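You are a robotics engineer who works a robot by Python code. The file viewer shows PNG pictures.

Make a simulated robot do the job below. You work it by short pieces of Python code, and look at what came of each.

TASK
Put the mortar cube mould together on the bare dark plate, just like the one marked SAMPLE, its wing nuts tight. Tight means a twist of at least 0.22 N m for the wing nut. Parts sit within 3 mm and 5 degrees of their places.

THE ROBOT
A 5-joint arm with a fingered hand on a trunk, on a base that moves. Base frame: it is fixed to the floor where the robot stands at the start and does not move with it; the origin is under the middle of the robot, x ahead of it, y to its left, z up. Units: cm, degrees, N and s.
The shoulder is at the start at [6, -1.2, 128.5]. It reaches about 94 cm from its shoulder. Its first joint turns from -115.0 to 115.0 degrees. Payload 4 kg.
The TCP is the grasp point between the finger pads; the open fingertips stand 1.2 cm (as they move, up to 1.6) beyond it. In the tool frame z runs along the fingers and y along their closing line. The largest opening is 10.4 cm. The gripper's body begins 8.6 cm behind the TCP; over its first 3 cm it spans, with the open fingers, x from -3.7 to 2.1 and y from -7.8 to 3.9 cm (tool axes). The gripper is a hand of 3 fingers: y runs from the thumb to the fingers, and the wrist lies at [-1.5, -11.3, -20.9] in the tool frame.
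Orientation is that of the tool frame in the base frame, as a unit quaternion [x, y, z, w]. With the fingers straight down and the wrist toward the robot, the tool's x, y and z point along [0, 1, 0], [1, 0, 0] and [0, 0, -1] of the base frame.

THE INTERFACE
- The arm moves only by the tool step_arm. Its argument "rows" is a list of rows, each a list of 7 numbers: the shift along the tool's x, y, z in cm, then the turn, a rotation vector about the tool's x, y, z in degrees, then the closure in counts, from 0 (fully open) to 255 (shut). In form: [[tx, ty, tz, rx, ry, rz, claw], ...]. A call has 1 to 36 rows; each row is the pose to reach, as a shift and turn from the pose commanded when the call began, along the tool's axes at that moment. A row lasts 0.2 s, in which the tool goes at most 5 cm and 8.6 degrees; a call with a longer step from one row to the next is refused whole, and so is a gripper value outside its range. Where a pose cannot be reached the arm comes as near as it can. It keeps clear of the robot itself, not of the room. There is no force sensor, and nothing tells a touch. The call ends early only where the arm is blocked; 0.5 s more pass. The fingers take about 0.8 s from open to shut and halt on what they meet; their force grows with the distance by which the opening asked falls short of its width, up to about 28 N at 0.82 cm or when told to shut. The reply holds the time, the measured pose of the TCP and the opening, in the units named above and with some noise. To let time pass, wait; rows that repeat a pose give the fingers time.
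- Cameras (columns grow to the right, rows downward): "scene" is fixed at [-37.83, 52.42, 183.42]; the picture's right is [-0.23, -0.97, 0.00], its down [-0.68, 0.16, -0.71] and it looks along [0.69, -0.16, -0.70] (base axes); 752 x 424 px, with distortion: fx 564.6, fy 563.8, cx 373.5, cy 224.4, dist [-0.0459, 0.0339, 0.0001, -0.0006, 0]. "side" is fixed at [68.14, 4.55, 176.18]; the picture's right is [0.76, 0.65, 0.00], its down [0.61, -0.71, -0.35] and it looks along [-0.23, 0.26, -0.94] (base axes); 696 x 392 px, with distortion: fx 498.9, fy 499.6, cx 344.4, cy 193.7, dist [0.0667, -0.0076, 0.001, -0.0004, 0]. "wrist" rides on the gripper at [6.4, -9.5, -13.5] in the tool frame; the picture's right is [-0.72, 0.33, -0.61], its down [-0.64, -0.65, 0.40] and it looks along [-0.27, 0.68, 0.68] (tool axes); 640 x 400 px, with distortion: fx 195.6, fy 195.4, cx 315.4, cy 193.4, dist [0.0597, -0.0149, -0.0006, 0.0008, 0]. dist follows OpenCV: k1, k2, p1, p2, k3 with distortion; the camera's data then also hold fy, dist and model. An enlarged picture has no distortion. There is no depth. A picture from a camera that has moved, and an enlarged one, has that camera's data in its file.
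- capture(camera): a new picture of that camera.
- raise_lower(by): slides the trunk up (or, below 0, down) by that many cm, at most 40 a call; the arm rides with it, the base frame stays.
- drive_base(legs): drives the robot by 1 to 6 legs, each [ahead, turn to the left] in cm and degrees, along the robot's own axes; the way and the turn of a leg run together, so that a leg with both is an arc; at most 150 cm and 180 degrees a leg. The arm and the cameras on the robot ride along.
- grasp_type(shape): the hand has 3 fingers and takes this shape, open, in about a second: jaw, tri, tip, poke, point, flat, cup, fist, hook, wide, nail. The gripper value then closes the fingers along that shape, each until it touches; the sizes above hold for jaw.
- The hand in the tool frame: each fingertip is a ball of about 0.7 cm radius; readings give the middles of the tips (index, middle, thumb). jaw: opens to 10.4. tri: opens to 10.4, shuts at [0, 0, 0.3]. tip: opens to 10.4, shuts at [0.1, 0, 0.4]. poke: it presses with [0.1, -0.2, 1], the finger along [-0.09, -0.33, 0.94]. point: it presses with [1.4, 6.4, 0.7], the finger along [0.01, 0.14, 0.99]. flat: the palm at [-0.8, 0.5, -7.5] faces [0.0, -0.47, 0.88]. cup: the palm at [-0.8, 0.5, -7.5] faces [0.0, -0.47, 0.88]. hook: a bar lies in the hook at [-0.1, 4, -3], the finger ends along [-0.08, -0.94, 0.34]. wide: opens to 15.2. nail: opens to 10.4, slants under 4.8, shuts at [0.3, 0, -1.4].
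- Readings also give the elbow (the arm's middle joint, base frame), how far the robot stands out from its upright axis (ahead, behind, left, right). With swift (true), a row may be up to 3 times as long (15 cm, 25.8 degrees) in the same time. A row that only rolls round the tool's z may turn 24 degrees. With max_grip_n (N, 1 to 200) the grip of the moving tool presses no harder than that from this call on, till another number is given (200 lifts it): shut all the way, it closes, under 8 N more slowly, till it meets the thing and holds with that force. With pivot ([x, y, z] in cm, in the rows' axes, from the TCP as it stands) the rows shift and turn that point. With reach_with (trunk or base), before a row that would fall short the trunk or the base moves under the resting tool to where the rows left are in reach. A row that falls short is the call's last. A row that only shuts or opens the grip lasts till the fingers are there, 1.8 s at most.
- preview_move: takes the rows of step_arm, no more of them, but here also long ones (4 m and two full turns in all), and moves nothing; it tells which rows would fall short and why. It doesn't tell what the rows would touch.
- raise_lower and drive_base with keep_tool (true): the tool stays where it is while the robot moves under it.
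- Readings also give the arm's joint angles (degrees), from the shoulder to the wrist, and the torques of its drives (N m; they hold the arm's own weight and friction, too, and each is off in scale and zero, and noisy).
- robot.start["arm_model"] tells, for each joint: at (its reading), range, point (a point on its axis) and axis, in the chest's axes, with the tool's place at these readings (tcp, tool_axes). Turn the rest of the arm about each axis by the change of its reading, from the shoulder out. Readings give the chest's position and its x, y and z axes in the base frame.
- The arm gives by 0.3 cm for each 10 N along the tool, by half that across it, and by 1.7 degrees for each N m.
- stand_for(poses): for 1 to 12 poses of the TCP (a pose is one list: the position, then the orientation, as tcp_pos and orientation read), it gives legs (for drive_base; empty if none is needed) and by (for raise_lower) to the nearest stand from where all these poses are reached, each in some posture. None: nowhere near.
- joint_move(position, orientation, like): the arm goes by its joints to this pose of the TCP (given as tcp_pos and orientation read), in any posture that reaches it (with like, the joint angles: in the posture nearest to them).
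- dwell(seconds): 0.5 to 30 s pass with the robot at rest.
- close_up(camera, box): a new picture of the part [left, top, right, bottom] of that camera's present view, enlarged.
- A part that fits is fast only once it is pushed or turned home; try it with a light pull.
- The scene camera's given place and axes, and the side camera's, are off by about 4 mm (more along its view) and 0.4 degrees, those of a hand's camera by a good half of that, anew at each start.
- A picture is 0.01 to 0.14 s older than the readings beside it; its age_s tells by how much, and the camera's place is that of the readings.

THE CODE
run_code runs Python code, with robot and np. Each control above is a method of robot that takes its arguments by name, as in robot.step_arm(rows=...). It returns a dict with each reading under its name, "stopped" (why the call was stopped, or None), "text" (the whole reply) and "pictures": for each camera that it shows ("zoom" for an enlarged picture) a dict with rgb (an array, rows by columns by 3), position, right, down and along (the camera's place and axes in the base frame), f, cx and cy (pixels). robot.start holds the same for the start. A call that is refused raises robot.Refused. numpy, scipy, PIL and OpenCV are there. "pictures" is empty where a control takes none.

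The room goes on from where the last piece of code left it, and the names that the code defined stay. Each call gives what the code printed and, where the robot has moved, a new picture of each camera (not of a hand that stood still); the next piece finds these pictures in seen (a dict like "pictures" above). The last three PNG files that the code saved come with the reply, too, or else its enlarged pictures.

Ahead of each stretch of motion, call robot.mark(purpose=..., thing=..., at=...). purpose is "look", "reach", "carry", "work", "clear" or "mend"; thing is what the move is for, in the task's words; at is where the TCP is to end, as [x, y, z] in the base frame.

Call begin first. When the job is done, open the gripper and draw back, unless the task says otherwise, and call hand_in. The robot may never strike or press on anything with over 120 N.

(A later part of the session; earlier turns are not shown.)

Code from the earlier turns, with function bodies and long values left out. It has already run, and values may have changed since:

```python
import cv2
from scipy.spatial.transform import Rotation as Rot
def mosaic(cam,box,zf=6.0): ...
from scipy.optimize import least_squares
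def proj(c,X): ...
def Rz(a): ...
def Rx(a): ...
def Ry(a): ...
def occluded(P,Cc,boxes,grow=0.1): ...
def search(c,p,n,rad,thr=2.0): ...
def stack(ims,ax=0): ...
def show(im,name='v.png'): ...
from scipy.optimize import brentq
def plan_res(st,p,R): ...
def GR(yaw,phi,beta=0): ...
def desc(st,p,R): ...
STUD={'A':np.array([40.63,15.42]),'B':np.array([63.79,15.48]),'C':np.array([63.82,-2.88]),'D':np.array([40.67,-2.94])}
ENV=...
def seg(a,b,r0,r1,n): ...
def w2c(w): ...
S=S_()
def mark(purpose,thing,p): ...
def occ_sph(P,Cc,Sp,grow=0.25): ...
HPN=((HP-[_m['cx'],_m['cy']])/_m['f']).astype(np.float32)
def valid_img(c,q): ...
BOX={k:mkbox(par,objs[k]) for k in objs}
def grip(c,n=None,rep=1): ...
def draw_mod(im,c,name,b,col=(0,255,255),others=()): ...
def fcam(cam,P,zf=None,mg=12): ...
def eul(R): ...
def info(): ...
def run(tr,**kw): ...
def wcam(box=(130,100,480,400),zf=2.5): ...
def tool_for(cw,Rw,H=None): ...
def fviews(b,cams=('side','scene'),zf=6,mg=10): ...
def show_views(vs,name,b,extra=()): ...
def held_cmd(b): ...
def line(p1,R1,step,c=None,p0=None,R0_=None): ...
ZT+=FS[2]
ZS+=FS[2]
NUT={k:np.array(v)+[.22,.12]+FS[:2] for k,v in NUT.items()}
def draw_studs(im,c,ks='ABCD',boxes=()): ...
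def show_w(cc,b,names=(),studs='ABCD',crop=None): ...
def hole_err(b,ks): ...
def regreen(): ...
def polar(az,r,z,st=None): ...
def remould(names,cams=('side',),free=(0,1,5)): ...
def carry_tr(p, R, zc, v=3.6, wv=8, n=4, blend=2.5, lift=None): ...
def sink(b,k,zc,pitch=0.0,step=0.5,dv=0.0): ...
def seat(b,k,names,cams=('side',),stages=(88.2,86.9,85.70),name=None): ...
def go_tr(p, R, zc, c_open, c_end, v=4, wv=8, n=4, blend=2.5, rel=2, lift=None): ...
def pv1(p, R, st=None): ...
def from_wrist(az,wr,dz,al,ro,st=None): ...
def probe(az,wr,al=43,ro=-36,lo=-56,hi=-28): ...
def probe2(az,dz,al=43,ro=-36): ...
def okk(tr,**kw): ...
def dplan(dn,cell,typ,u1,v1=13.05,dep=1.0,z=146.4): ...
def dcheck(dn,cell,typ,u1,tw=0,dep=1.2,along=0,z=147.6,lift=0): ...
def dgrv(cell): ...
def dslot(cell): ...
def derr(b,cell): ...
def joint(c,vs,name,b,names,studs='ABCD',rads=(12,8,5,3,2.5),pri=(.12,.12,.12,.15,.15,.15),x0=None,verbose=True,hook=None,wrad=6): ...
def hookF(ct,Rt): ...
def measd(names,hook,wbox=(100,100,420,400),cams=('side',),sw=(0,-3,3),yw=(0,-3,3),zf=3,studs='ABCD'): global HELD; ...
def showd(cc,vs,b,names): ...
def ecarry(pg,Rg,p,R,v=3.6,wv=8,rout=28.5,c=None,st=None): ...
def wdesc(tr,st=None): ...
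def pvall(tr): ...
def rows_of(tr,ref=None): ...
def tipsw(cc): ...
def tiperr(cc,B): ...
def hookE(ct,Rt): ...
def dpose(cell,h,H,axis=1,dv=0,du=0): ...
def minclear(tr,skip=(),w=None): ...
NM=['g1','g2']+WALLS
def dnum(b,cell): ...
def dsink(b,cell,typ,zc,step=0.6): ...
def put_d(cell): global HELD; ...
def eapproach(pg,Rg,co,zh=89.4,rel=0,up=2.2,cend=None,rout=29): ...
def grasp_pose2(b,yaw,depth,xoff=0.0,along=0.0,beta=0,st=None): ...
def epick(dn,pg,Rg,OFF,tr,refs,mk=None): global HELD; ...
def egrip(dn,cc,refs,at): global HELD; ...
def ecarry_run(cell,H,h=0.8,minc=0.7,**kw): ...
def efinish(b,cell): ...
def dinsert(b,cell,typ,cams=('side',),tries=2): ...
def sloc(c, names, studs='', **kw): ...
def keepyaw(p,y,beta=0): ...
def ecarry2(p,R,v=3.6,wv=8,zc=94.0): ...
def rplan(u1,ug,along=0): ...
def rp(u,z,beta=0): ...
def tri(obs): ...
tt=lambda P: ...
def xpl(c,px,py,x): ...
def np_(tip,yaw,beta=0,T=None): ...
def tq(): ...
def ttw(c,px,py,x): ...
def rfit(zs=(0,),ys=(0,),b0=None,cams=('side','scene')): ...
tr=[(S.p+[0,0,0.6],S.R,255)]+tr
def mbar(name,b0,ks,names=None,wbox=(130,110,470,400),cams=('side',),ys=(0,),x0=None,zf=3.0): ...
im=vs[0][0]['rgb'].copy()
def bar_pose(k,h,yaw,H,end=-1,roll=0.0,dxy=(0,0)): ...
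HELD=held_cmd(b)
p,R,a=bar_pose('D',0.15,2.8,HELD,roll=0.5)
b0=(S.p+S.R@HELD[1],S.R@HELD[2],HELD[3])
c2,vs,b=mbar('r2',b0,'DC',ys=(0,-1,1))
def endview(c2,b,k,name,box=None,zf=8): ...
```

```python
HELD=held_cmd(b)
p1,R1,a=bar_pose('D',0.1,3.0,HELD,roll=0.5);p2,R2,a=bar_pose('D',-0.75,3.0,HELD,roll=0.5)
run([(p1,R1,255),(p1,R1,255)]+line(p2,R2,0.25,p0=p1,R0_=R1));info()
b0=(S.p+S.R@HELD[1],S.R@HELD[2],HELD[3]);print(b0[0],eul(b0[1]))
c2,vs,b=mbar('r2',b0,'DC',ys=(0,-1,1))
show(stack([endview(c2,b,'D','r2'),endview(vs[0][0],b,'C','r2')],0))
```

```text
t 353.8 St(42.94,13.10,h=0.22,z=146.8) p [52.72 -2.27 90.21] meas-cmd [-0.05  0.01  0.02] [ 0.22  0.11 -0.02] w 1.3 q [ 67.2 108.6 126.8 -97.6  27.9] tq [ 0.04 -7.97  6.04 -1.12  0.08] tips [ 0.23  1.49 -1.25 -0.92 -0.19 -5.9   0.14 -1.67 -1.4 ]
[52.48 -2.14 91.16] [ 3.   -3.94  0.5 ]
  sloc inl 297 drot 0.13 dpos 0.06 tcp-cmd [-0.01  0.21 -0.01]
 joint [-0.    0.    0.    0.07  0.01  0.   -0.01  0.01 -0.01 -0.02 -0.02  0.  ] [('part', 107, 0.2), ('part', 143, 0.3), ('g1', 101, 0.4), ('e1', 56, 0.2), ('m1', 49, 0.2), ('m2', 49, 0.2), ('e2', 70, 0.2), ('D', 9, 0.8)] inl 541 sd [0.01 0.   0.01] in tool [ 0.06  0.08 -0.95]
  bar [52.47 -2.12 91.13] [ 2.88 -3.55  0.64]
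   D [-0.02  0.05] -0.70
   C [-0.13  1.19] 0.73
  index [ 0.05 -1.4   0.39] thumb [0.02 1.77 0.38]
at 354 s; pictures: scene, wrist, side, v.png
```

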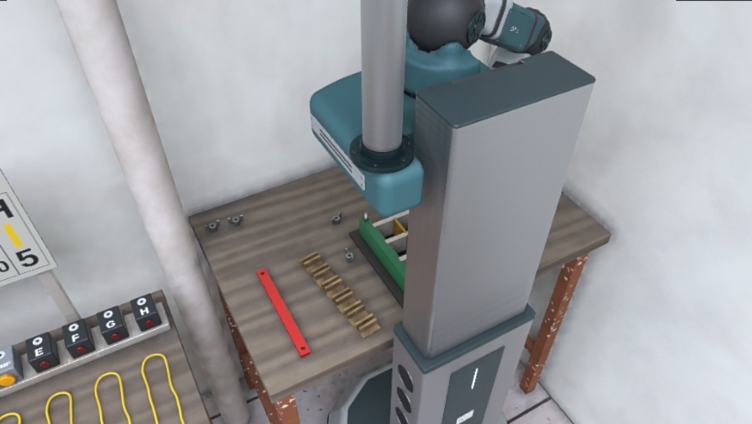

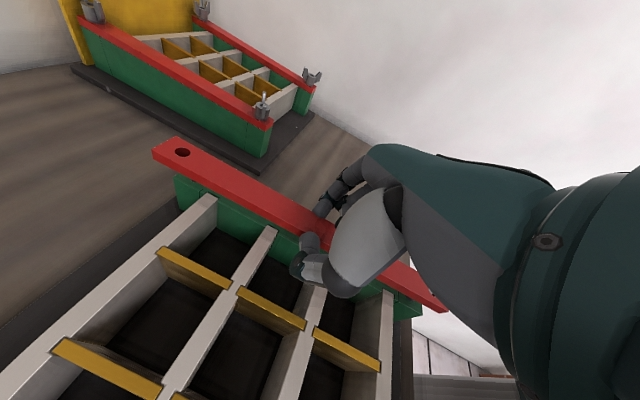

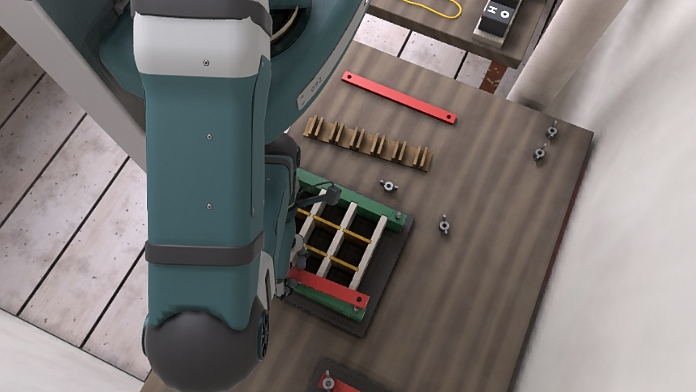

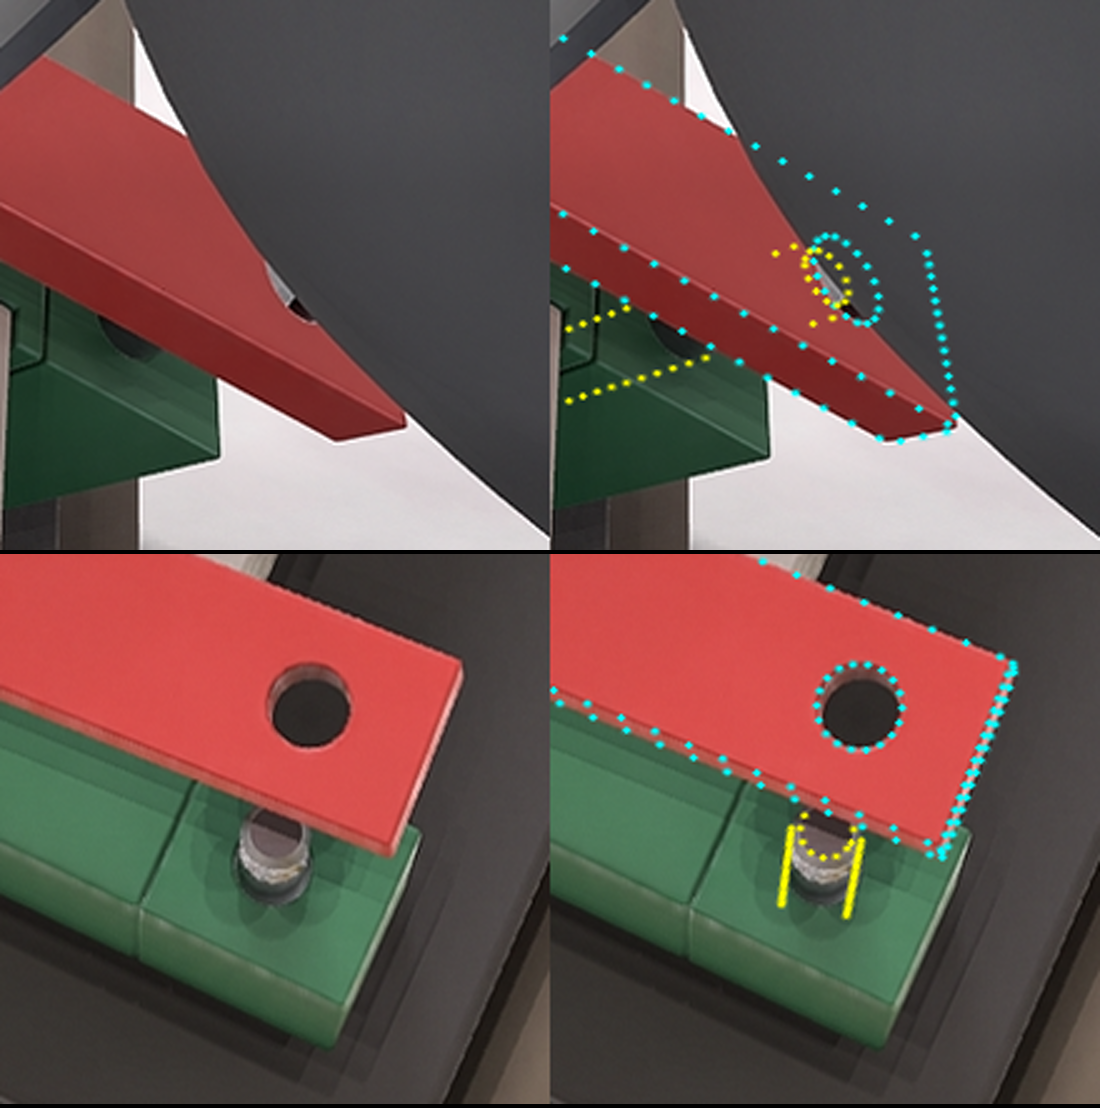

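```python
HELD=held_cmd(b)
tr=[]
for t in np.linspace(0,1,6)[1:]:
    p,R,a=bar_pose('D',-0.7-1.2*t,2.88*(1-t),HELD,roll=0.4,dxy=(0.05*t,0.03*(1-t)));tr.append((p,R,255))
print(a,desc(S.st,p,R),pvall(tr))
run(tr);info()
b0=(S.p+S.R@HELD[1],S.R@HELD[2],HELD[3]);print(b0[0],eul(b0[1]))
c2,vs,b=mbar('r2',b0,'DC',ys=(0,-1,1))
show(stack([endview(c2,b,'D','r2'),endview(vs[0][0],b,'C','r2')],0))
```

```text
-5.5643254184222775 al 43 ro 31 q [ 68. 110. 125. -98.  31.] wrist [ 44.5   9.4 108.1] wrad 4.0 err 0.00 every row is in reach
t 355.3 St(42.98,13.13,h=0.21,z=146.8) p [52.78 -2.92 89.43] meas-cmd [ 0.05 -0.02 -0.05] [-0.13 -0.    0.29] w 1.25 q [ 68.  110.1 124.3 -97.9  30.5] tq [-0.69 -8.21  5.79 -1.38  0.25] tips [ 0.23  1.49 -1.25 -0.92 -0.19 -5.9   0.14 -1.67 -1.4 ]
[52.51 -2.74 90.34] [ 0.   -5.56  0.4 ]
  sloc inl 284 drot 0.20 dpos 0.03 tcp-cmd [-0.01  0.2  -0.12]
 joint [-0.   -0.   -0.   -0.03 -0.02  0.02  0.   -0.    0.    0.02  0.   -0.  ] [('part', 121, 0.3), ('part', 138, 0.3), ('g1', 95, 0.3), ('e1', 43, 0.3), ('m1', 51, 0.3), ('m2', 49, 0.2), ('e2', 63, 0.2), ('C', 6, 0.3)] inl 530 sd [0.01 0.01 0.01] in tool [ 0.06  0.07 -0.96]
  bar [52.5  -2.75 90.22] [ 0.26 -5.93  0.02]
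   D [ 0.05 -0.06] -2.09
   C [-0.1   0.02] 0.30
  index [ 0.05 -1.4   0.38] thumb [0.01 1.76 0.38]
at 355 s; pictures: scene, wrist, side, v.png
```

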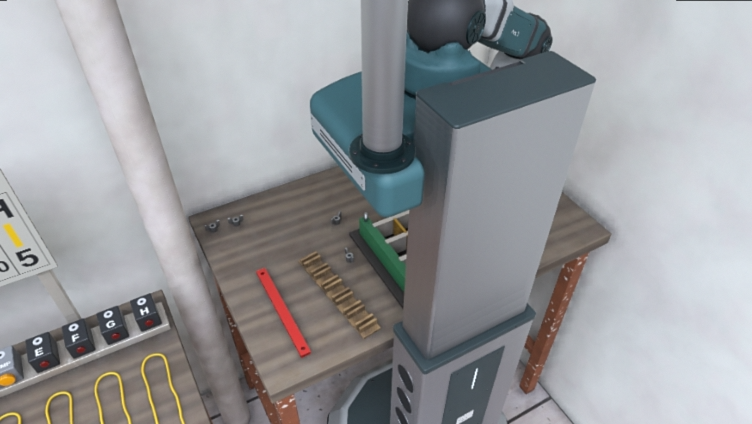

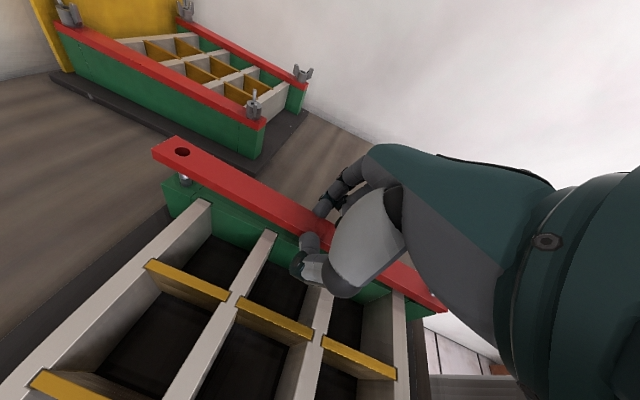

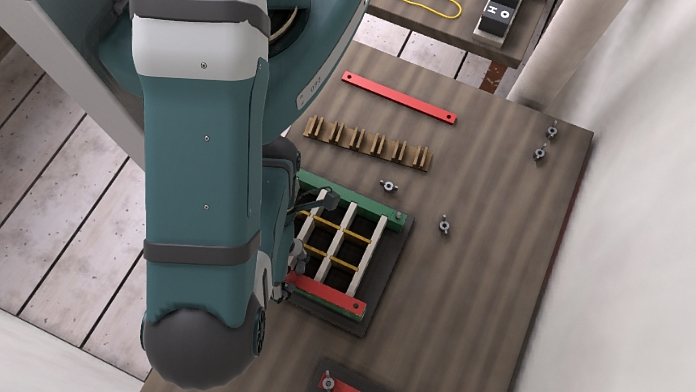

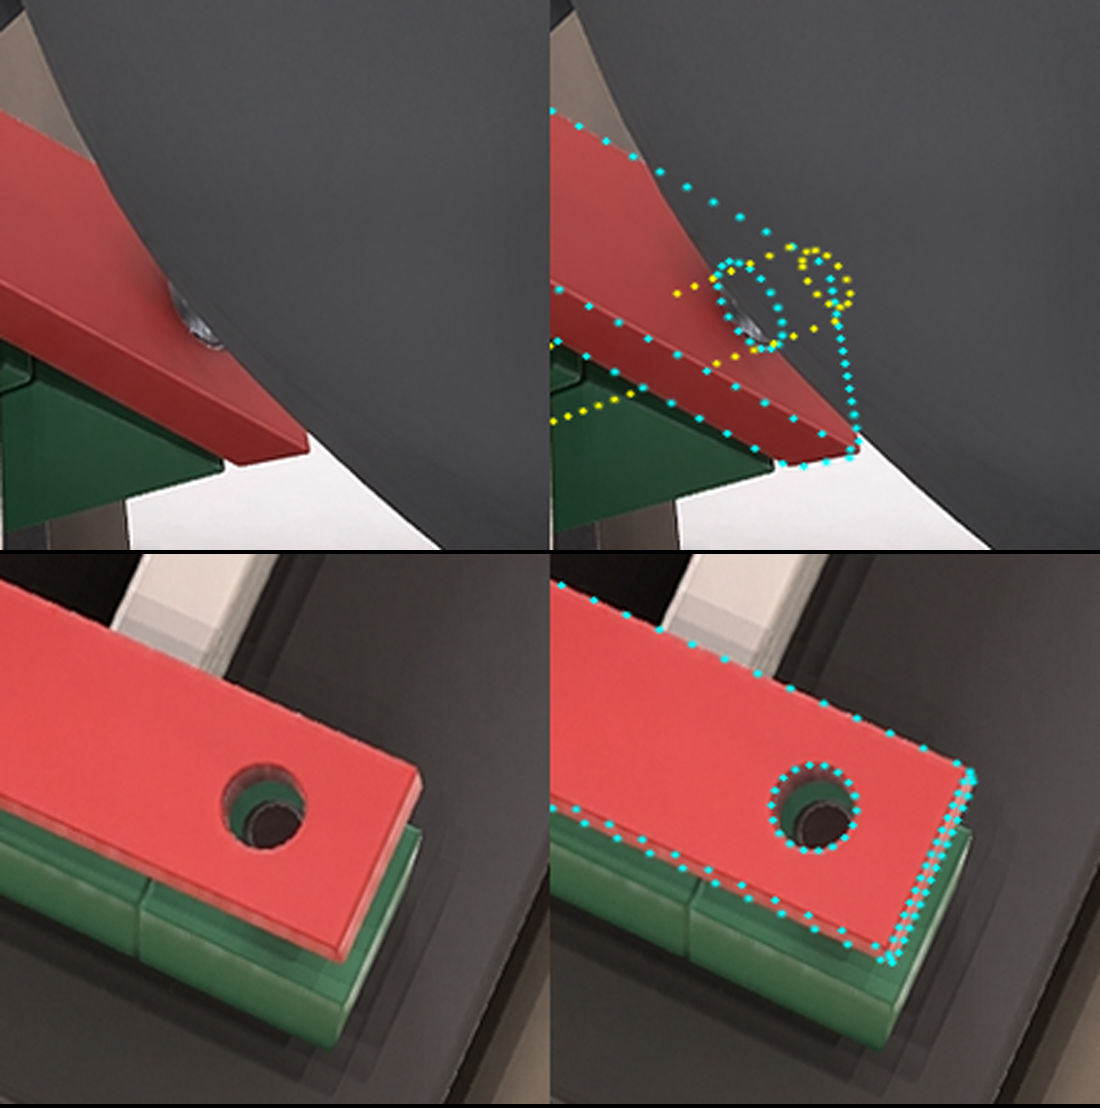

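```python
HELD=held_cmd(b)
run(line(S.p+[0.05,0.01,-0.8],S.R,0.2));info()
b0=(np.array([52.56,-2.74,89.45]),Ry(-3.6),HELD[3])
c2,vs,b=mbar('r2',b0,'DC',ys=(0,))
show(stack([endview(c2,b,'D','r2'),endview(vs[0][0],b,'C','r2')],0))
```

```text
t 356.4 St(42.97,13.13,h=0.21,z=146.8) p [52.83 -2.91 88.63] meas-cmd [-0.06  0.05  0.  ] [-0.21  0.27  0.24] w 1.25 q [ 68.1 110.8 122.9 -97.3  30.4] tq [ 0.01 -8.12  5.83 -1.12  0.07] tips [ 0.23  1.49 -1.25 -0.92 -0.19 -5.9   0.14 -1.67 -1.4 ]
  sloc inl 269 drot 0.24 dpos 0.08 tcp-cmd [-0.03  0.16  0.09]
 joint [-0.    0.    0.    0.08  0.03 -0.02  0.   -0.01  0.01  0.03  0.01  0.01] [('part', 108, 0.2), ('part', 132, 0.3), ('g1', 96, 0.5), ('e1', 37, 0.1), ('m1', 48, 0.3), ('m2', 42, 0.3), ('e2', 63, 0.2), ('C', 20, 1.0)] inl 507 sd [0.01 0.01 0.01] in tool [ 0.07  0.08 -0.95]
  bar [52.54 -2.79 89.62] [ 0.07 -3.96 -0.11]
   D [ 0.04 -0.06] -2.29
   C [-0.04 -0.06] -0.69
  index [ 0.03 -1.4   0.39] thumb [-0.02  1.77  0.39]
at 356 s; pictures: scene, wrist, side, v.png
```

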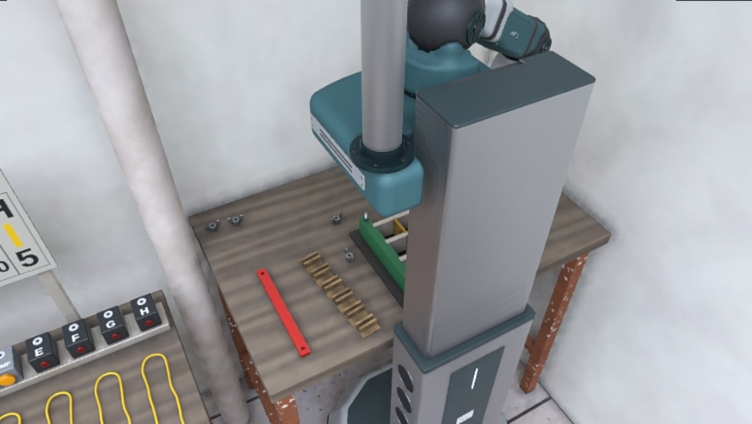

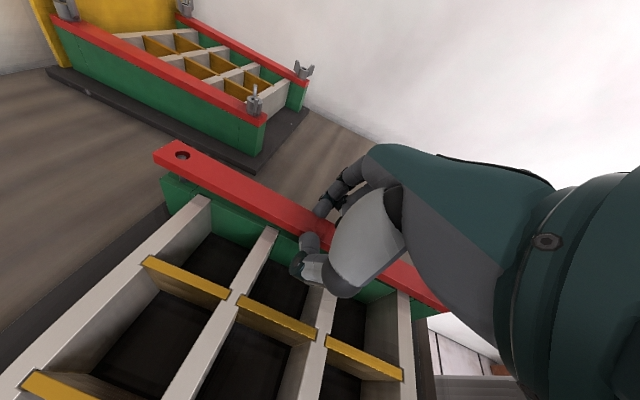

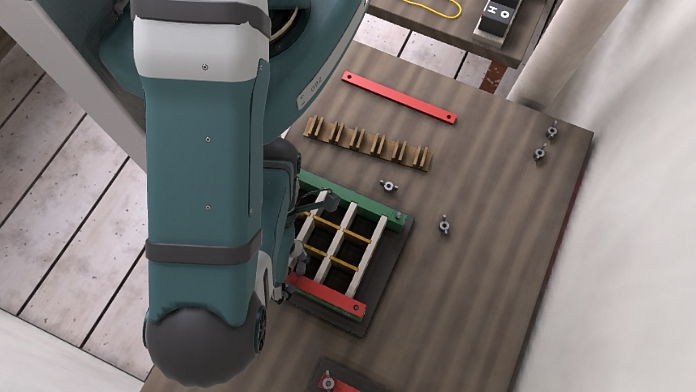

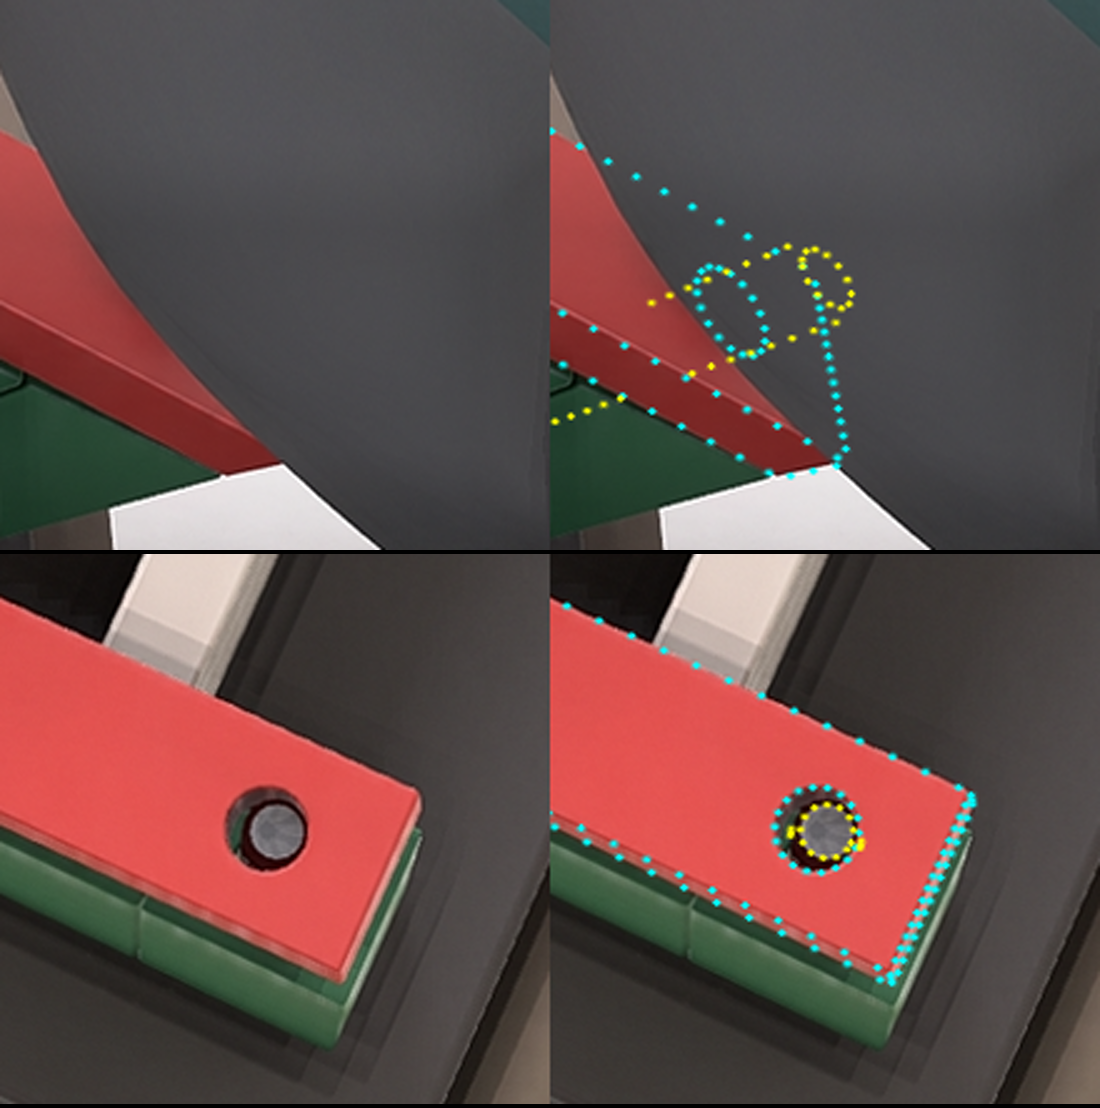

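```python
run(line(S.p+[0.03,0.05,-1.02],S.R,0.26));info()
b0=(np.array([52.56,-2.74,88.65]),Ry(-0.2),HELD[3])
c2,vs,b=mbar('r2',b0,'DC',ys=(0,))
if abs(b[0][2]-88.62)<0.2:
    mark('clear','red bar',S.p)
    grip(w2c(3.3));info();HELD=None
    BOX['r2']=(np.array([52.56,-2.74,88.625]),np.eye(3),b[2])
    c=wcam((130,110,470,400),3.0);cc=sloc(c,NM+['r2'],'C');show_w(cc,None,['r2'],'C')
```

```text
t 357.5 St(42.96,13.16,h=0.21,z=146.8) p [52.86 -2.86 87.61] meas-cmd [-0.12  0.08  0.13] [-0.23  0.45  0.17] w 1.29 q [ 68.1 112.  121.2 -96.7  30.3] tq [ 0.04 -6.57  3.87 -0.14 -0.03] tips [ 0.23  1.49 -1.25 -0.92 -0.19 -5.9   0.17 -1.6  -1.34]
  sloc inl 242 drot 0.11 dpos 0.06 tcp-cmd [-0.09  0.2   0.19]
 joint [-0.    0.    0.    0.01  0.05 -0.02 -0.    0.   -0.   -0.01 -0.01  0.01] [('part', 91, 0.2), ('part', 117, 0.2), ('g1', 73, 0.5), ('e1', 46, 0.2), ('m1', 43, 0.2), ('m2', 47, 0.2), ('e2', 51, 0.1), ('C', 30, 0.3)] inl 474 sd [0.01 0.01 0.01] in tool [ 0.11  0.08 -0.94]
  bar [52.55 -2.7  88.72] [0.13 0.16 0.18]
   D [-0.01  0.02] -2.36
   C [-0.04  0.04] -2.43
  index [-0.04 -1.39  0.38] thumb [-0.04  1.7   0.32]
t 358.8 St(42.96,13.17,h=0.21,z=146.8) p [52.86 -2.86 87.61] meas-cmd [-0.03  0.14  0.07] [-0.08  0.07  0.33] w 3.44 q [ 67.9 112.3 120.8 -96.7  30.5] tq [-0.35 -7.46  4.83 -0.77  0.13] tips [ 0.17  2.31 -1.32 -0.88 -0.36 -4.78  0.12 -2.43 -1.46]
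  sloc inl 296 drot 0.16 dpos 0.11 tcp-cmd [-0.08  0.27 -0.03]
at 359 s; pictures: scene, wrist, side, v.png
```

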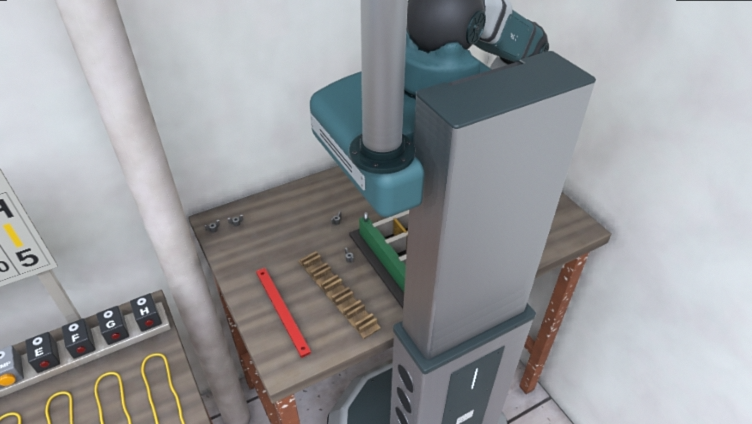

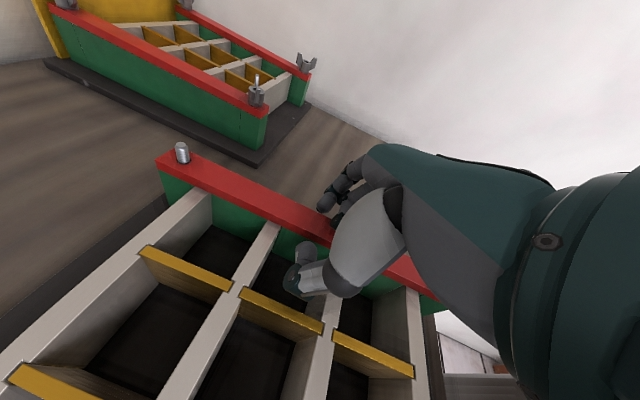

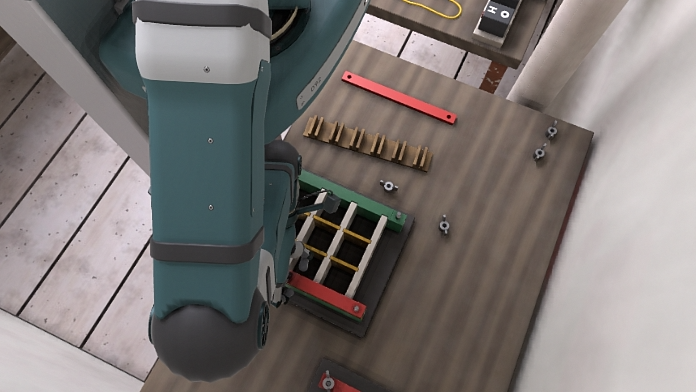

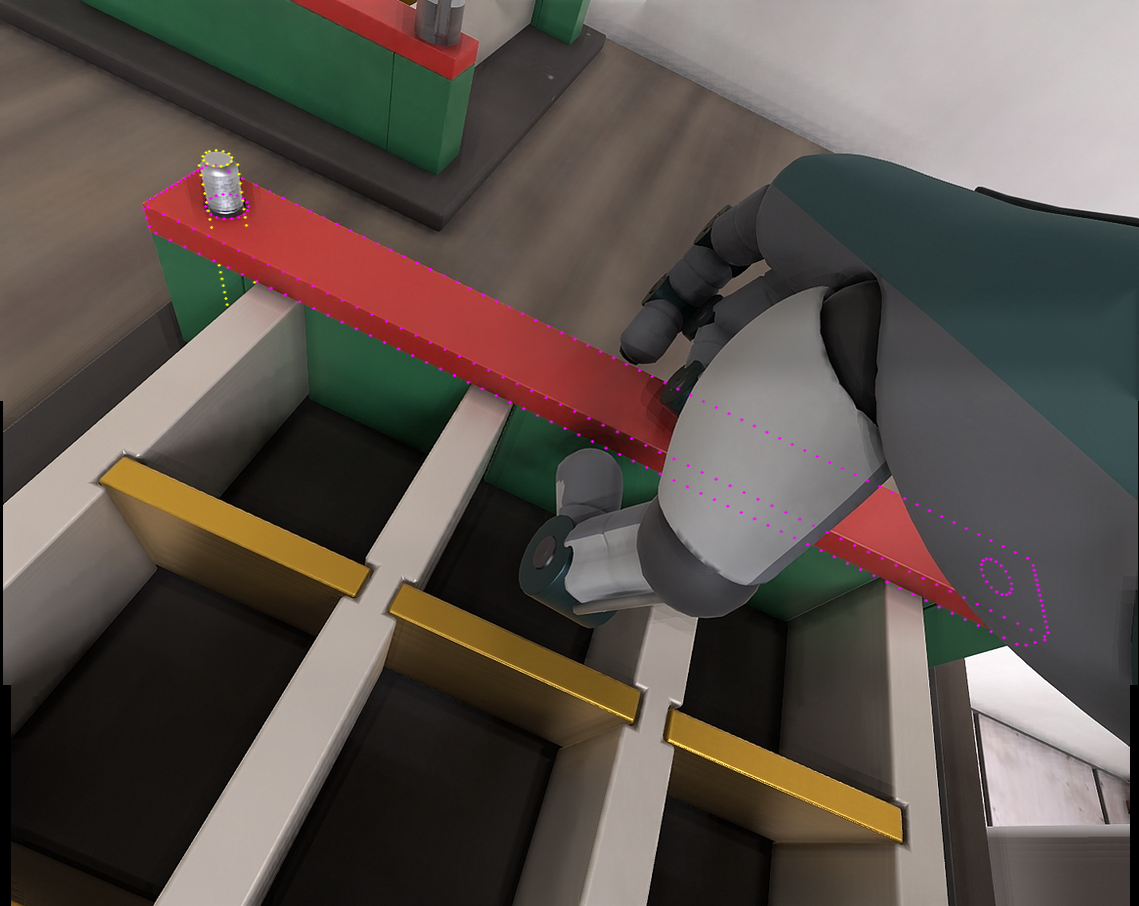

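```python
def nutbox(c,z=ZT): return [[c[0]+dx,c[1]+dy,z+dz] for dx in(-2.3,2.3) for dy in(-2.3,2.3) for dz in(0,2.6)]
NV={k:[fcam(cam,nutbox(NUT[k]),6,4) for cam in('side','scene')] for k in NUT}
def crop(c,P,mg=8):
    q=proj(c,np.array(P));l,t=np.maximum(q.min(0)-mg,0).astype(int);r_,bb=(q.max(0)+mg).astype(int);return c['rgb'][t:bb,l:r_],(l,t)
rows=[stack([cv2.resize(crop(NV[k][j],nutbox(NUT[k]))[0],None,fx=2,fy=2,interpolation=cv2.INTER_CUBIC) for k in NUT],1) for j in(0,1)]
show(stack(rows,0),'a.png')
a=mosaic('wrist',[165,135,200,170],12.0);b_=mosaic('wrist',[235,65,325,115],6.0)
show(stack([a['rgb'],b_['rgb']],1),'b.png')
```

```text
at 359 s; pictures: a.png, b.png
```

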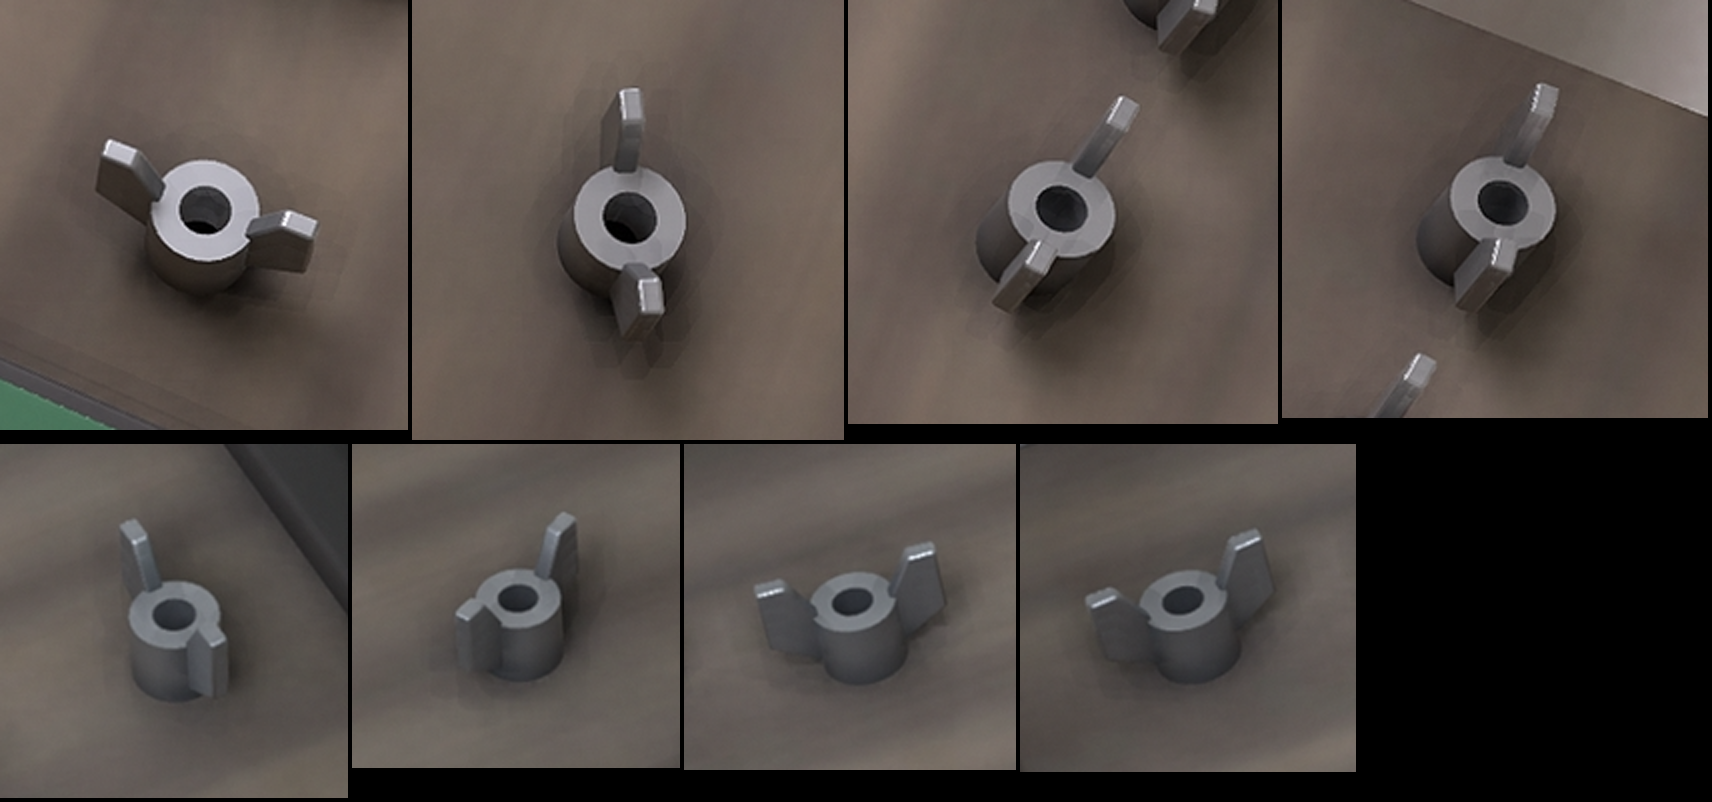

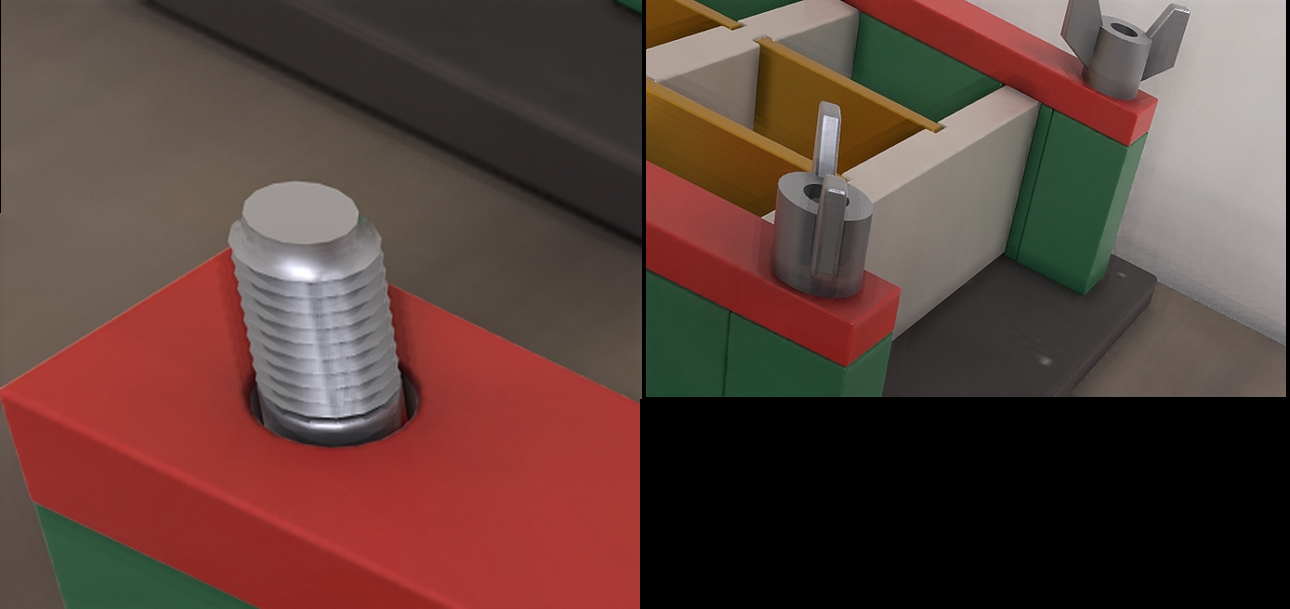

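```python
NP=np.array([0.9,1.6,0.43,0.18, 0.3, 1.9,1.0, 1.87,2.5, 1.35, 0.78])
# r,h,hole,halfthick, z at hub, (r,z) outer low, (r,z) outer top, r inner top, r inner foot
def wing_poly(P): return np.array([[P[0]-0.02,P[4]],[P[5],P[6]],[P[7],P[8]],[P[9],P[8]],[P[10],P[1]]])
def nut_inside(X,P,g=0.035):
    r=np.hypot(X[...,0],X[...,1]);hub=(r<P[0]-g)&(r>P[2]+g)&(X[...,2]>g)&(X[...,2]<P[1]-g)
    W=wing_poly(P);a=np.abs(X[...,0]);z=X[...,2];w=np.abs(X[...,1])<P[3]-g
    for i in range(5):
        p0,p1=W[i],W[(i+1)%5];d=(p1-p0)/np.linalg.norm(p1-p0);w&=(d[0]*(z-p0[1])-d[1]*(a-p0[0]))>g
    return hub|w
NS=[(0,k,a) for k in(0,1,2) for a in np.arange(0,6.283,0.21 if k!=1 else 0.3)]+[(1,s,t) for s in(-1,1) for t in np.arange(0.1,0.95,0.1)]
NS+=[(2+e,sx*2+(sy+1)/2,t) for e in range(4) for sx in(0,1) for sy in(-1,1) for t in (np.arange(0.15,0.9,0.14) if e!=2 else(0.3,0.5,0.7))]
NS+=[(6+e,sx,t) for e in(1,2,3) for sx in(0,1) for t in(0.35,0.65)]
NS=np.array(NS,float)
def nut_pts(Sx,P,Cl):
    k,j,t=Sx.T;X=np.zeros((len(Sx),3));W=wing_poly(P)
    m=k==0;rr=np.where(j==1,P[2],P[0]);zz=np.where(j==2,0,P[1]);X[m]=np.c_[rr*np.cos(t),rr*np.sin(t),zz][m]
    m=k==1;D=np.hypot(*Cl[:2]);a=np.arctan2(Cl[1],Cl[0])+j*np.arccos(min(1,P[0]/max(D,1e-3)));X[m]=np.c_[P[0]*np.cos(a),P[0]*np.sin(a),t*P[1]][m]
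    for e in range(4):
        m=k==2+e;q=W[e]+(W[e+1]-W[e])*t[:,None];sx=np.where(j>=2,1,-1);sy=np.where(j%2==1,1,-1);X[m]=np.c_[sx*q[:,0],sy*P[3],q[:,1]][m]
    for e in(1,2,3):
        m=k==6+e;sx=np.where(j==1,1,-1);X[m]=np.c_[sx*W[e,0],(2*t-1)*P[3],np.full(len(t),W[e,1])][m]
    return X
def nut_vis(c,pos,R,P=None,r=None,others=()):
    P=NP if P is None else P;Cl=R.T@(c['C']-pos);X=nut_pts(NS,P,Cl);d=Cl-X;d/=np.linalg.norm(d,axis=1)[:,None]
    ok=~nut_inside(X[:,None]+d[:,None]*np.arange(0.0,4,0.04)[None,:,None],P).any(1)
    Wp=pos+X@R.T
    if len(others): ok&=~occluded(Wp,c['C'],others,-0.05)
    if r is not None:
        T=np.array(r['fingertips']);tp,tR=c['tp'],c['tR'];Sp=[]
        ok&=~hand_occ(c,Wp,r)
    return NS[ok],Wp[ok],Cl
def hand_occ(c,P,r):
    Y=(P-c['C'])@c['R'].T;q=Y[:,:2]/Y[:,2:]
    m=np.array([cv2.pointPolygonTest(HPN,(float(a),float(b)),False)>=0 for a,b in q],bool)
    T=np.array(r['fingertips']);th=T[2]+[0.18,-0.05,0];sl=r['grip_width']<4.8 and r.get('shape')=='nail'
    Sp=np.array(seg(tuple(th),tuple(th+([0,-2.3,-0.6] if sl else[0,-0.8,-2.2])),0.85,0.95,5)+seg(tuple(T[0]),tuple(T[0]+([0,1.6,-0.7] if sl else[0,0.5,-2.2])),0.72,0.8,4))
    Sp[:,:3]=c['tp']+Sp[:,:3]@c['tR'].T
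    return m|occ_sph(P,c['C'],Sp,0.03)
def nut_meas(c,pos,R,rad,P=None,r=None,others=(),thr=1.0):
    P=NP if P is None else P;Sx,Wp,Cl=nut_vis(c,pos,R,P,r,others)
    if len(Sx)==0: return Sx,np.zeros((0,2)),np.zeros((0,2))
    p=proj(c,Wp);tg=proj(c,pos+nut_pts(Sx+[0,0,0.02],P,Cl)@R.T)-p;ln=np.linalg.norm(tg,axis=1);tg/=ln[:,None]+1e-9
    n=np.stack([-tg[:,1],tg[:,0]],1);m,ok,_=search(c,p,n,rad,thr);ok&=valid_img(c,m)&(ln>0.08);return Sx[ok],m[ok],n[ok]
def nut_res(c,pos,R,M,P=None):
    P=NP if P is None else P;Sx,m,n=M;return((proj(c,pos+nut_pts(Sx,P,R.T@(c['C']-pos))@R.T)-m)*n).sum(1)
def nfit(views,pos,R,free=(0,1,5),rads=(8,5,3,2),prior=(.5,.5,.5,5,5,15),others=(),verbose=True):
    free=list(free);x=np.zeros(len(free));pr=np.array(prior,float)[free]
    def mk(x):
        v=np.zeros(6);v[free]=x;M=Rot.from_rotvec(np.radians(v[3:])).as_matrix();return pos+v[:3]+(R-M@R)@[0,0,0.9],M@R
    for rad in rads:
        Ms=[(c,nut_meas(c,*mk(x),rad,r=r,others=others)) for c,r in views]
        sol=least_squares(lambda x:np.concatenate([nut_res(c,*mk(x),M) for c,M in Ms if len(M[0])]+[x/pr]),x,loss='cauchy',f_scale=max(0.6,rad/4));x=sol.x
    nfit.inl=int((np.abs(sol.fun)<1.0).sum());nfit.sd=np.sqrt(np.diag(np.linalg.pinv(sol.jac.T@sol.jac)))
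    p_,R_=mk(x)
    if verbose: print('  nut',p_,eul(R_),'sd',nfit.sd,'n',[len(M[0]) for c,M in Ms],'inl',nfit.inl)
    return p_,R_
def nut_view(c,pos,R,r=None,k=2,mg=25,others=(),both=False):
    im=c['rgb'];q=proj(c,pos+np.array([[x,y,z] for x in(-2,2) for y in(-1.2,1.2) for z in(-0.3,2.6)])@R.T);l,t=np.maximum(q.min(0)-mg,0).astype(int);r_,bb=(q.max(0)+mg).astype(int)
    im=cv2.resize(im[t:bb,l:r_],None,fx=k,fy=k,interpolation=cv2.INTER_CUBIC);im0=im.copy()
    for p in proj(c,nut_vis(c,pos,R,None,r,others)[1]): cv2.circle(im,tuple(np.round(((p-[l,t]+0.5)*k-0.5)*16).astype(int)),14,(0,255,255),-1,cv2.LINE_AA,4)
    return np.hstack([im0,im]) if both else im
NPOSE={}
for k,y in dict(n1=0,n2=112,n3=81,n4=93).items():
    best=None
    for dy in(-8,0,8):
        ps=nfit([(c,None) for c in NV[k]],np.array([*NUT[k],ZT]),Rz(y+dy),verbose=False)
        if best is None or nfit.inl>best[0]: best=(nfit.inl,ps)
    NPOSE[k]=best[1];print(k,best[0],best[1][0],eul(best[1][1]))
for rad in(5,3,2.5,2):
    Ms={k:[(c,nut_meas(c,*NPOSE[k],rad)) for c in NV[k]] for k in NUT};ks=list(NUT)
    def f(x):
        return np.concatenate([nut_res(c,NPOSE[k][0]+[*x[11+3*i:13+3*i],0],Rz(x[13+3*i])@NPOSE[k][1],M,NP+x[:11]) for i,k in enumerate(ks) for c,M in Ms[k]]+[x[:11]*3])
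    x=least_squares(f,np.zeros(23),loss='cauchy',f_scale=0.7).x;NP=NP+x[:11]
    for i,k in enumerate(ks): NPOSE[k]=(NPOSE[k][0]+[*x[11+3*i:13+3*i],0],Rz(x[13+3*i])@NPOSE[k][1])
print(NP,{k:(v[0],eul(v[1])[0].round(1)) for k,v in NPOSE.items()})
show(stack([stack([nut_view(NV[k][j],*NPOSE[k],k=2.5,mg=8) for k in NUT],1) for j in(0,1)],0),'a.png')
```

```text
n1 133 [59.72 22.53 82.08] [1.65 0.   0.  ]
n2 184 [72.72 19.59 82.08] [116.94   0.     0.  ]
n3 138 [84.49 42.15 82.08] [82.26  0.    0.  ]
n4 139 [85.22 48.   82.08] [94.4  0.   0. ]
[0.9  1.54 0.42 0.19 0.33 1.9  0.95 1.87 2.48 1.29 0.83] {'n1': (array([59.74, 22.53, 82.08]), np.float64(1.9)), 'n2': (array([72.72, 19.6 , 82.08]), np.float64(116.8)), 'n3': (array([84.5 , 42.16, 82.08]), np.float64(82.2)), 'n4': (array([85.23, 48.02, 82.08]), np.float64(94.4))}
at 359 s; pictures: a.png
```

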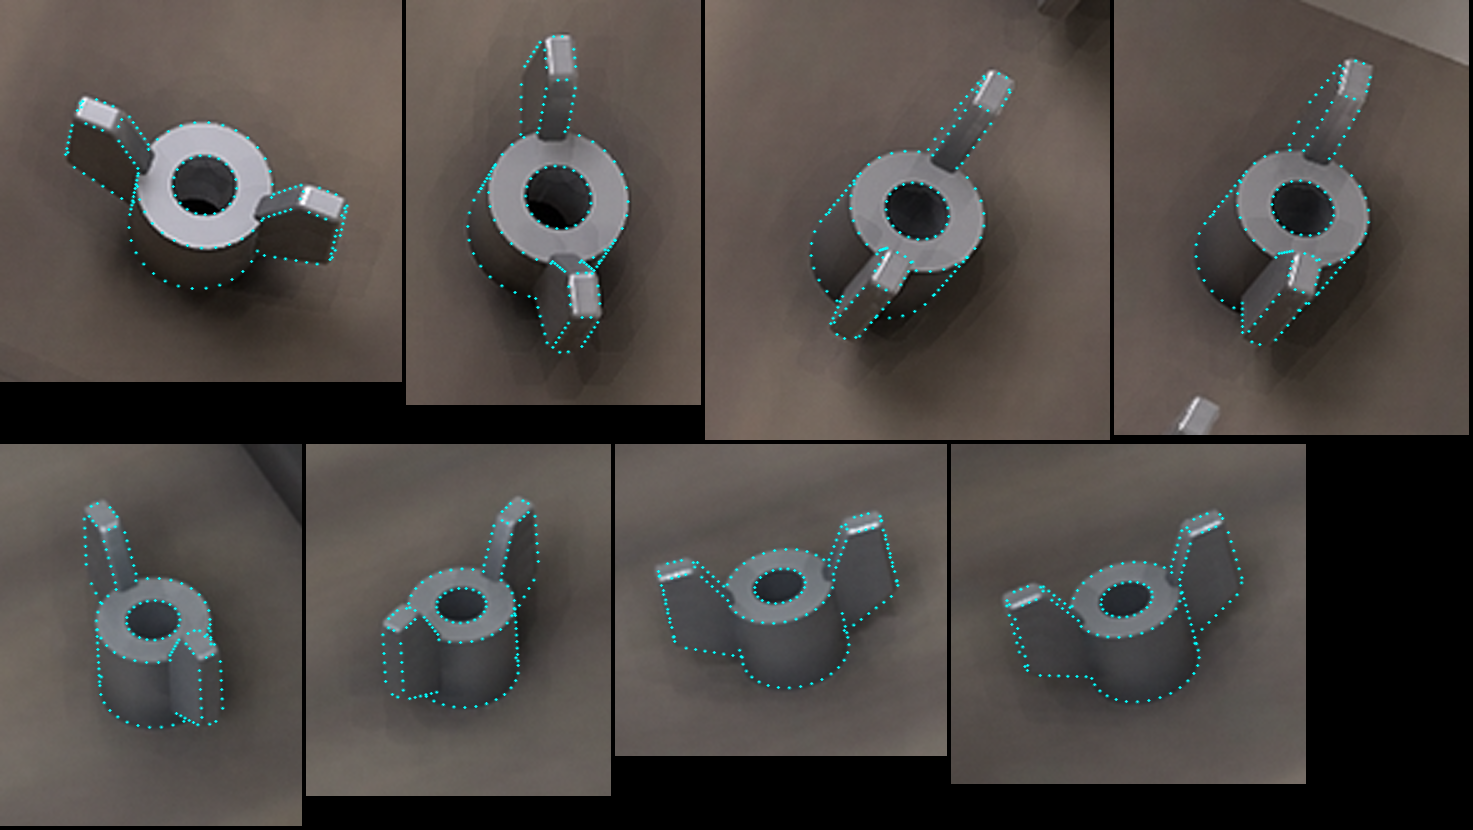

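```python
TG=np.array([0.27,-0.04,-1.47])
def up_pose(tip,T=None,beta=-2,phi=0,st=None):
    st=st or S.st;T=TG if T is None else T;tip=np.array(tip,float);d=tip-st.J;az=np.degrees(np.arctan2(d[1],d[0]))
    f=lambda y:(lambda R:(tip-R@T,R))(GR(y,phi,beta));y=brentq(lambda y:plan_res(st,*f(y)),az-70,az+70);up_pose.y=y;return f(y)
def pv1(p,R): return robot.preview_move(rows=rows_of([(p,R,S.c)]))['text'].split('\n')[0][:150]
for k in('n3','n4'):
    p,R=up_pose(NPOSE[k][0]+[0,0,1.0]);print(k,up_pose.y,desc(S.st,p,R),pv1(p,R))
for k in 'CD':
    for z in(93,90.1):
        p,R=up_pose([*STUD[k],z]);print(k,z,up_pose.y,desc(S.st,p,R),pv1(p,R))
TI=np.array([0.0,5.75,0.25])
for k in 'CD':
    for be in(10,20,30):
        out=[]
        for a in range(0,360,90):
            p,R=up_pose([*(STUD[k]+1.7*np.array([np.cos(np.radians(a)),np.sin(np.radians(a))])),91],TI,be);out.append(pv1(p,R)[:5])
        print(k,be,out,desc(S.st,p,R))
print(ENV)
```

```text
n3 32.90351891686347 al 39 ro -0 q [-33. 100.  77. -36.  -0.] wrist [ 75.4  34.2 102.1] wrad 38.6 err 0.00 would fall short: row 1 (row 1: the arm can't take that pose from this posture; short by 54.3 cm and 122.0 degrees; another posture of the arm reaches
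n4 37.654488284120404 al 39 ro -0 q [-37. 102.  68. -28.  -0.] wrist [ 76.8  39.3 102.1] wrad 42.8 err 0.00 would fall short: row 1 (row 1: the arm can't take that pose from this posture; short by 59.8 cm and 128.0 degrees; another posture of the arm reaches
C 93 -40.671910901609614 al 39 ro -0 q [ 41.  92. 127. -78.  -0.] wrist [ 53.9   3.7 112. ] wrad 14.5 err 0.00 would fall short: row 1 (row 1: the arm can't take that pose from this posture; short by 9.5 cm and 43.0 degrees; another posture of the arm reaches t
C 90.1 -40.671910901609614 al 39 ro -0 q [ 41.  96. 122. -77.  -0.] wrist [ 53.9   3.7 109.1] wrad 14.5 err 0.00 would fall short: row 1 (row 1: the arm can't take that pose from this posture; short by 9.0 cm and 43.0 degrees; another posture of the arm reaches t
D 93 -103.45555784595108 al 39 ro -0 q [104. 105. 132. -96.  -0.] wrist [ 42.    9.3 112. ] wrad 4.0 err 0.00 every row is in reach
D 90.1 -103.45555784595108 al 39 ro -0 q [104. 109. 127. -94.  -0.] wrist [ 42.    9.3 109.1] wrad 4.0 err 0.00 every row is in reach
C 10 ['every', 'every', 'every', 'every'] al 27 ro -0 q [ 43.  88. 132. -67.  -0.] wrist [ 53.5   3.4 114.8] wrad 14.3 err 0.00
C 20 ['every', 'every', 'every', 'every'] al 17 ro -0 q [ 43.  80. 131. -49.  -0.] wrist [ 56.7   0.5 116.7] wrad 18.7 err 0.00
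C 30 ['every', 'every', 'every', 'every'] al 7 ro -0 q [ 43.  75. 128. -30.  -0.] wrist [ 60.   -2.7 117.9] wrad 23.3 err 0.00
D 10 ['every', 'every', 'every', 'every'] al 27 ro -0 q [102. 101. 137. -85.  -0.] wrist [ 42.1   8.8 114.8] wrad 4.5 err 0.00
D 20 ['would', 'would', 'would', 'would'] al 17 ro -0 q [102.  92. 139. -68.  -0.] wrist [ 41.2   4.5 116.7] wrad 8.8 err 0.00
D 30 ['would', 'would', 'would', 'would'] al 7 ro -0 q [102.  84. 138. -49.  -0.] wrist [ 40.3  -0.  117.9] wrad 13.4 err 0.00
{'table': (array([64.22,  6.4 , 79.79]), array([[1., 0., 0.],
       [0., 1., 0.],
       [0., 0., 1.]]), (57.55, 92.0, np.float64(4.577990813261934))), 'backwall': (array([101.85,  20.  , 125.  ]), array([[1., 0., 0.],
       [0., 1., 0.],
       [0., 0., 1.]]), (16.299999999999997, 160, 250)), 'rwall': (array([  0. , -50.5, 125. ]), array([[1., 0., 0.],
       [0., 1., 0.],
       [0., 0., 1.]]), (200, 19, 250)), 'sample': (array([ 76.75, -25.  ,  87.59]), array([[1., 0., 0.],
       [0., 1., 0.],
       [0., 0., 1.]]), (28.5, 24, np.float64(10.82442377616458))), 'sign': (array([ 89.5 , -24.5 ,  93.09]), array([[1., 0., 0.],
       [0., 1., 0.],
       [0., 0., 1.]]), (3, 23, np.float64(21.82442377616458))), 'pillar': (array([ 78.,  61., 125.]), array([[1., 0., 0.],
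       [0., 1., 0.],
       [0., 0., 1.]]), (12, 12, 250)), 't2': (array([ 46., 107.,  81.]), array([[1., 0., 0.],
       [0., 1., 0.],
       [0., 0., 1.]]), (56, 86, 22)), 'rack': (array([51.55, 29.5 , 83.08]), array([[ 0.99, -0.13,  0.  ],
       [ 0.13,  0.99,  0.  ],
       [ 0.  ,  0.  ,  1.  ]]), (27, 5.4, 1.8)), 'studA': (array([40.97, 15.64, 86.97]), array([[1., 0., 0.],
       [0., 1., 0.],
       [0., 0., 1.]]), (np.float64(0.7999999999999972), np.float64(0.8000000000000007), np.float64(7.384281582694115))), 'studB': (array([64.15, 15.66, 86.97]), array([[1., 0., 0.],
       [0., 1., 0.],
       [0., 0., 1.]]), (np.float64(0.8000000000000043), np.float64(0.7999999999999989), np.float64(7.384281582694115))), 'studC': (array([64.17, -2.72, 86.97]), array([[1., 0., 0.],
       [0., 1., 0.],
       [0., 0., 1.]]), (np.float64(0.8000000000000043), np.float64(0.7999999999999998), np.float64(7.384281582694115))), 'studD': (array([40.98, -2.74, 86.97]), array([[1., 0., 0.],
       [0., 1., 0.],
       [0., 0., 1.]]), (np.float64(0.7999999999999972), np.float64(0.7999999999999998), np.float64(7.384281582694115)))}
at 359 s; pictures: scene, wrist, side
```

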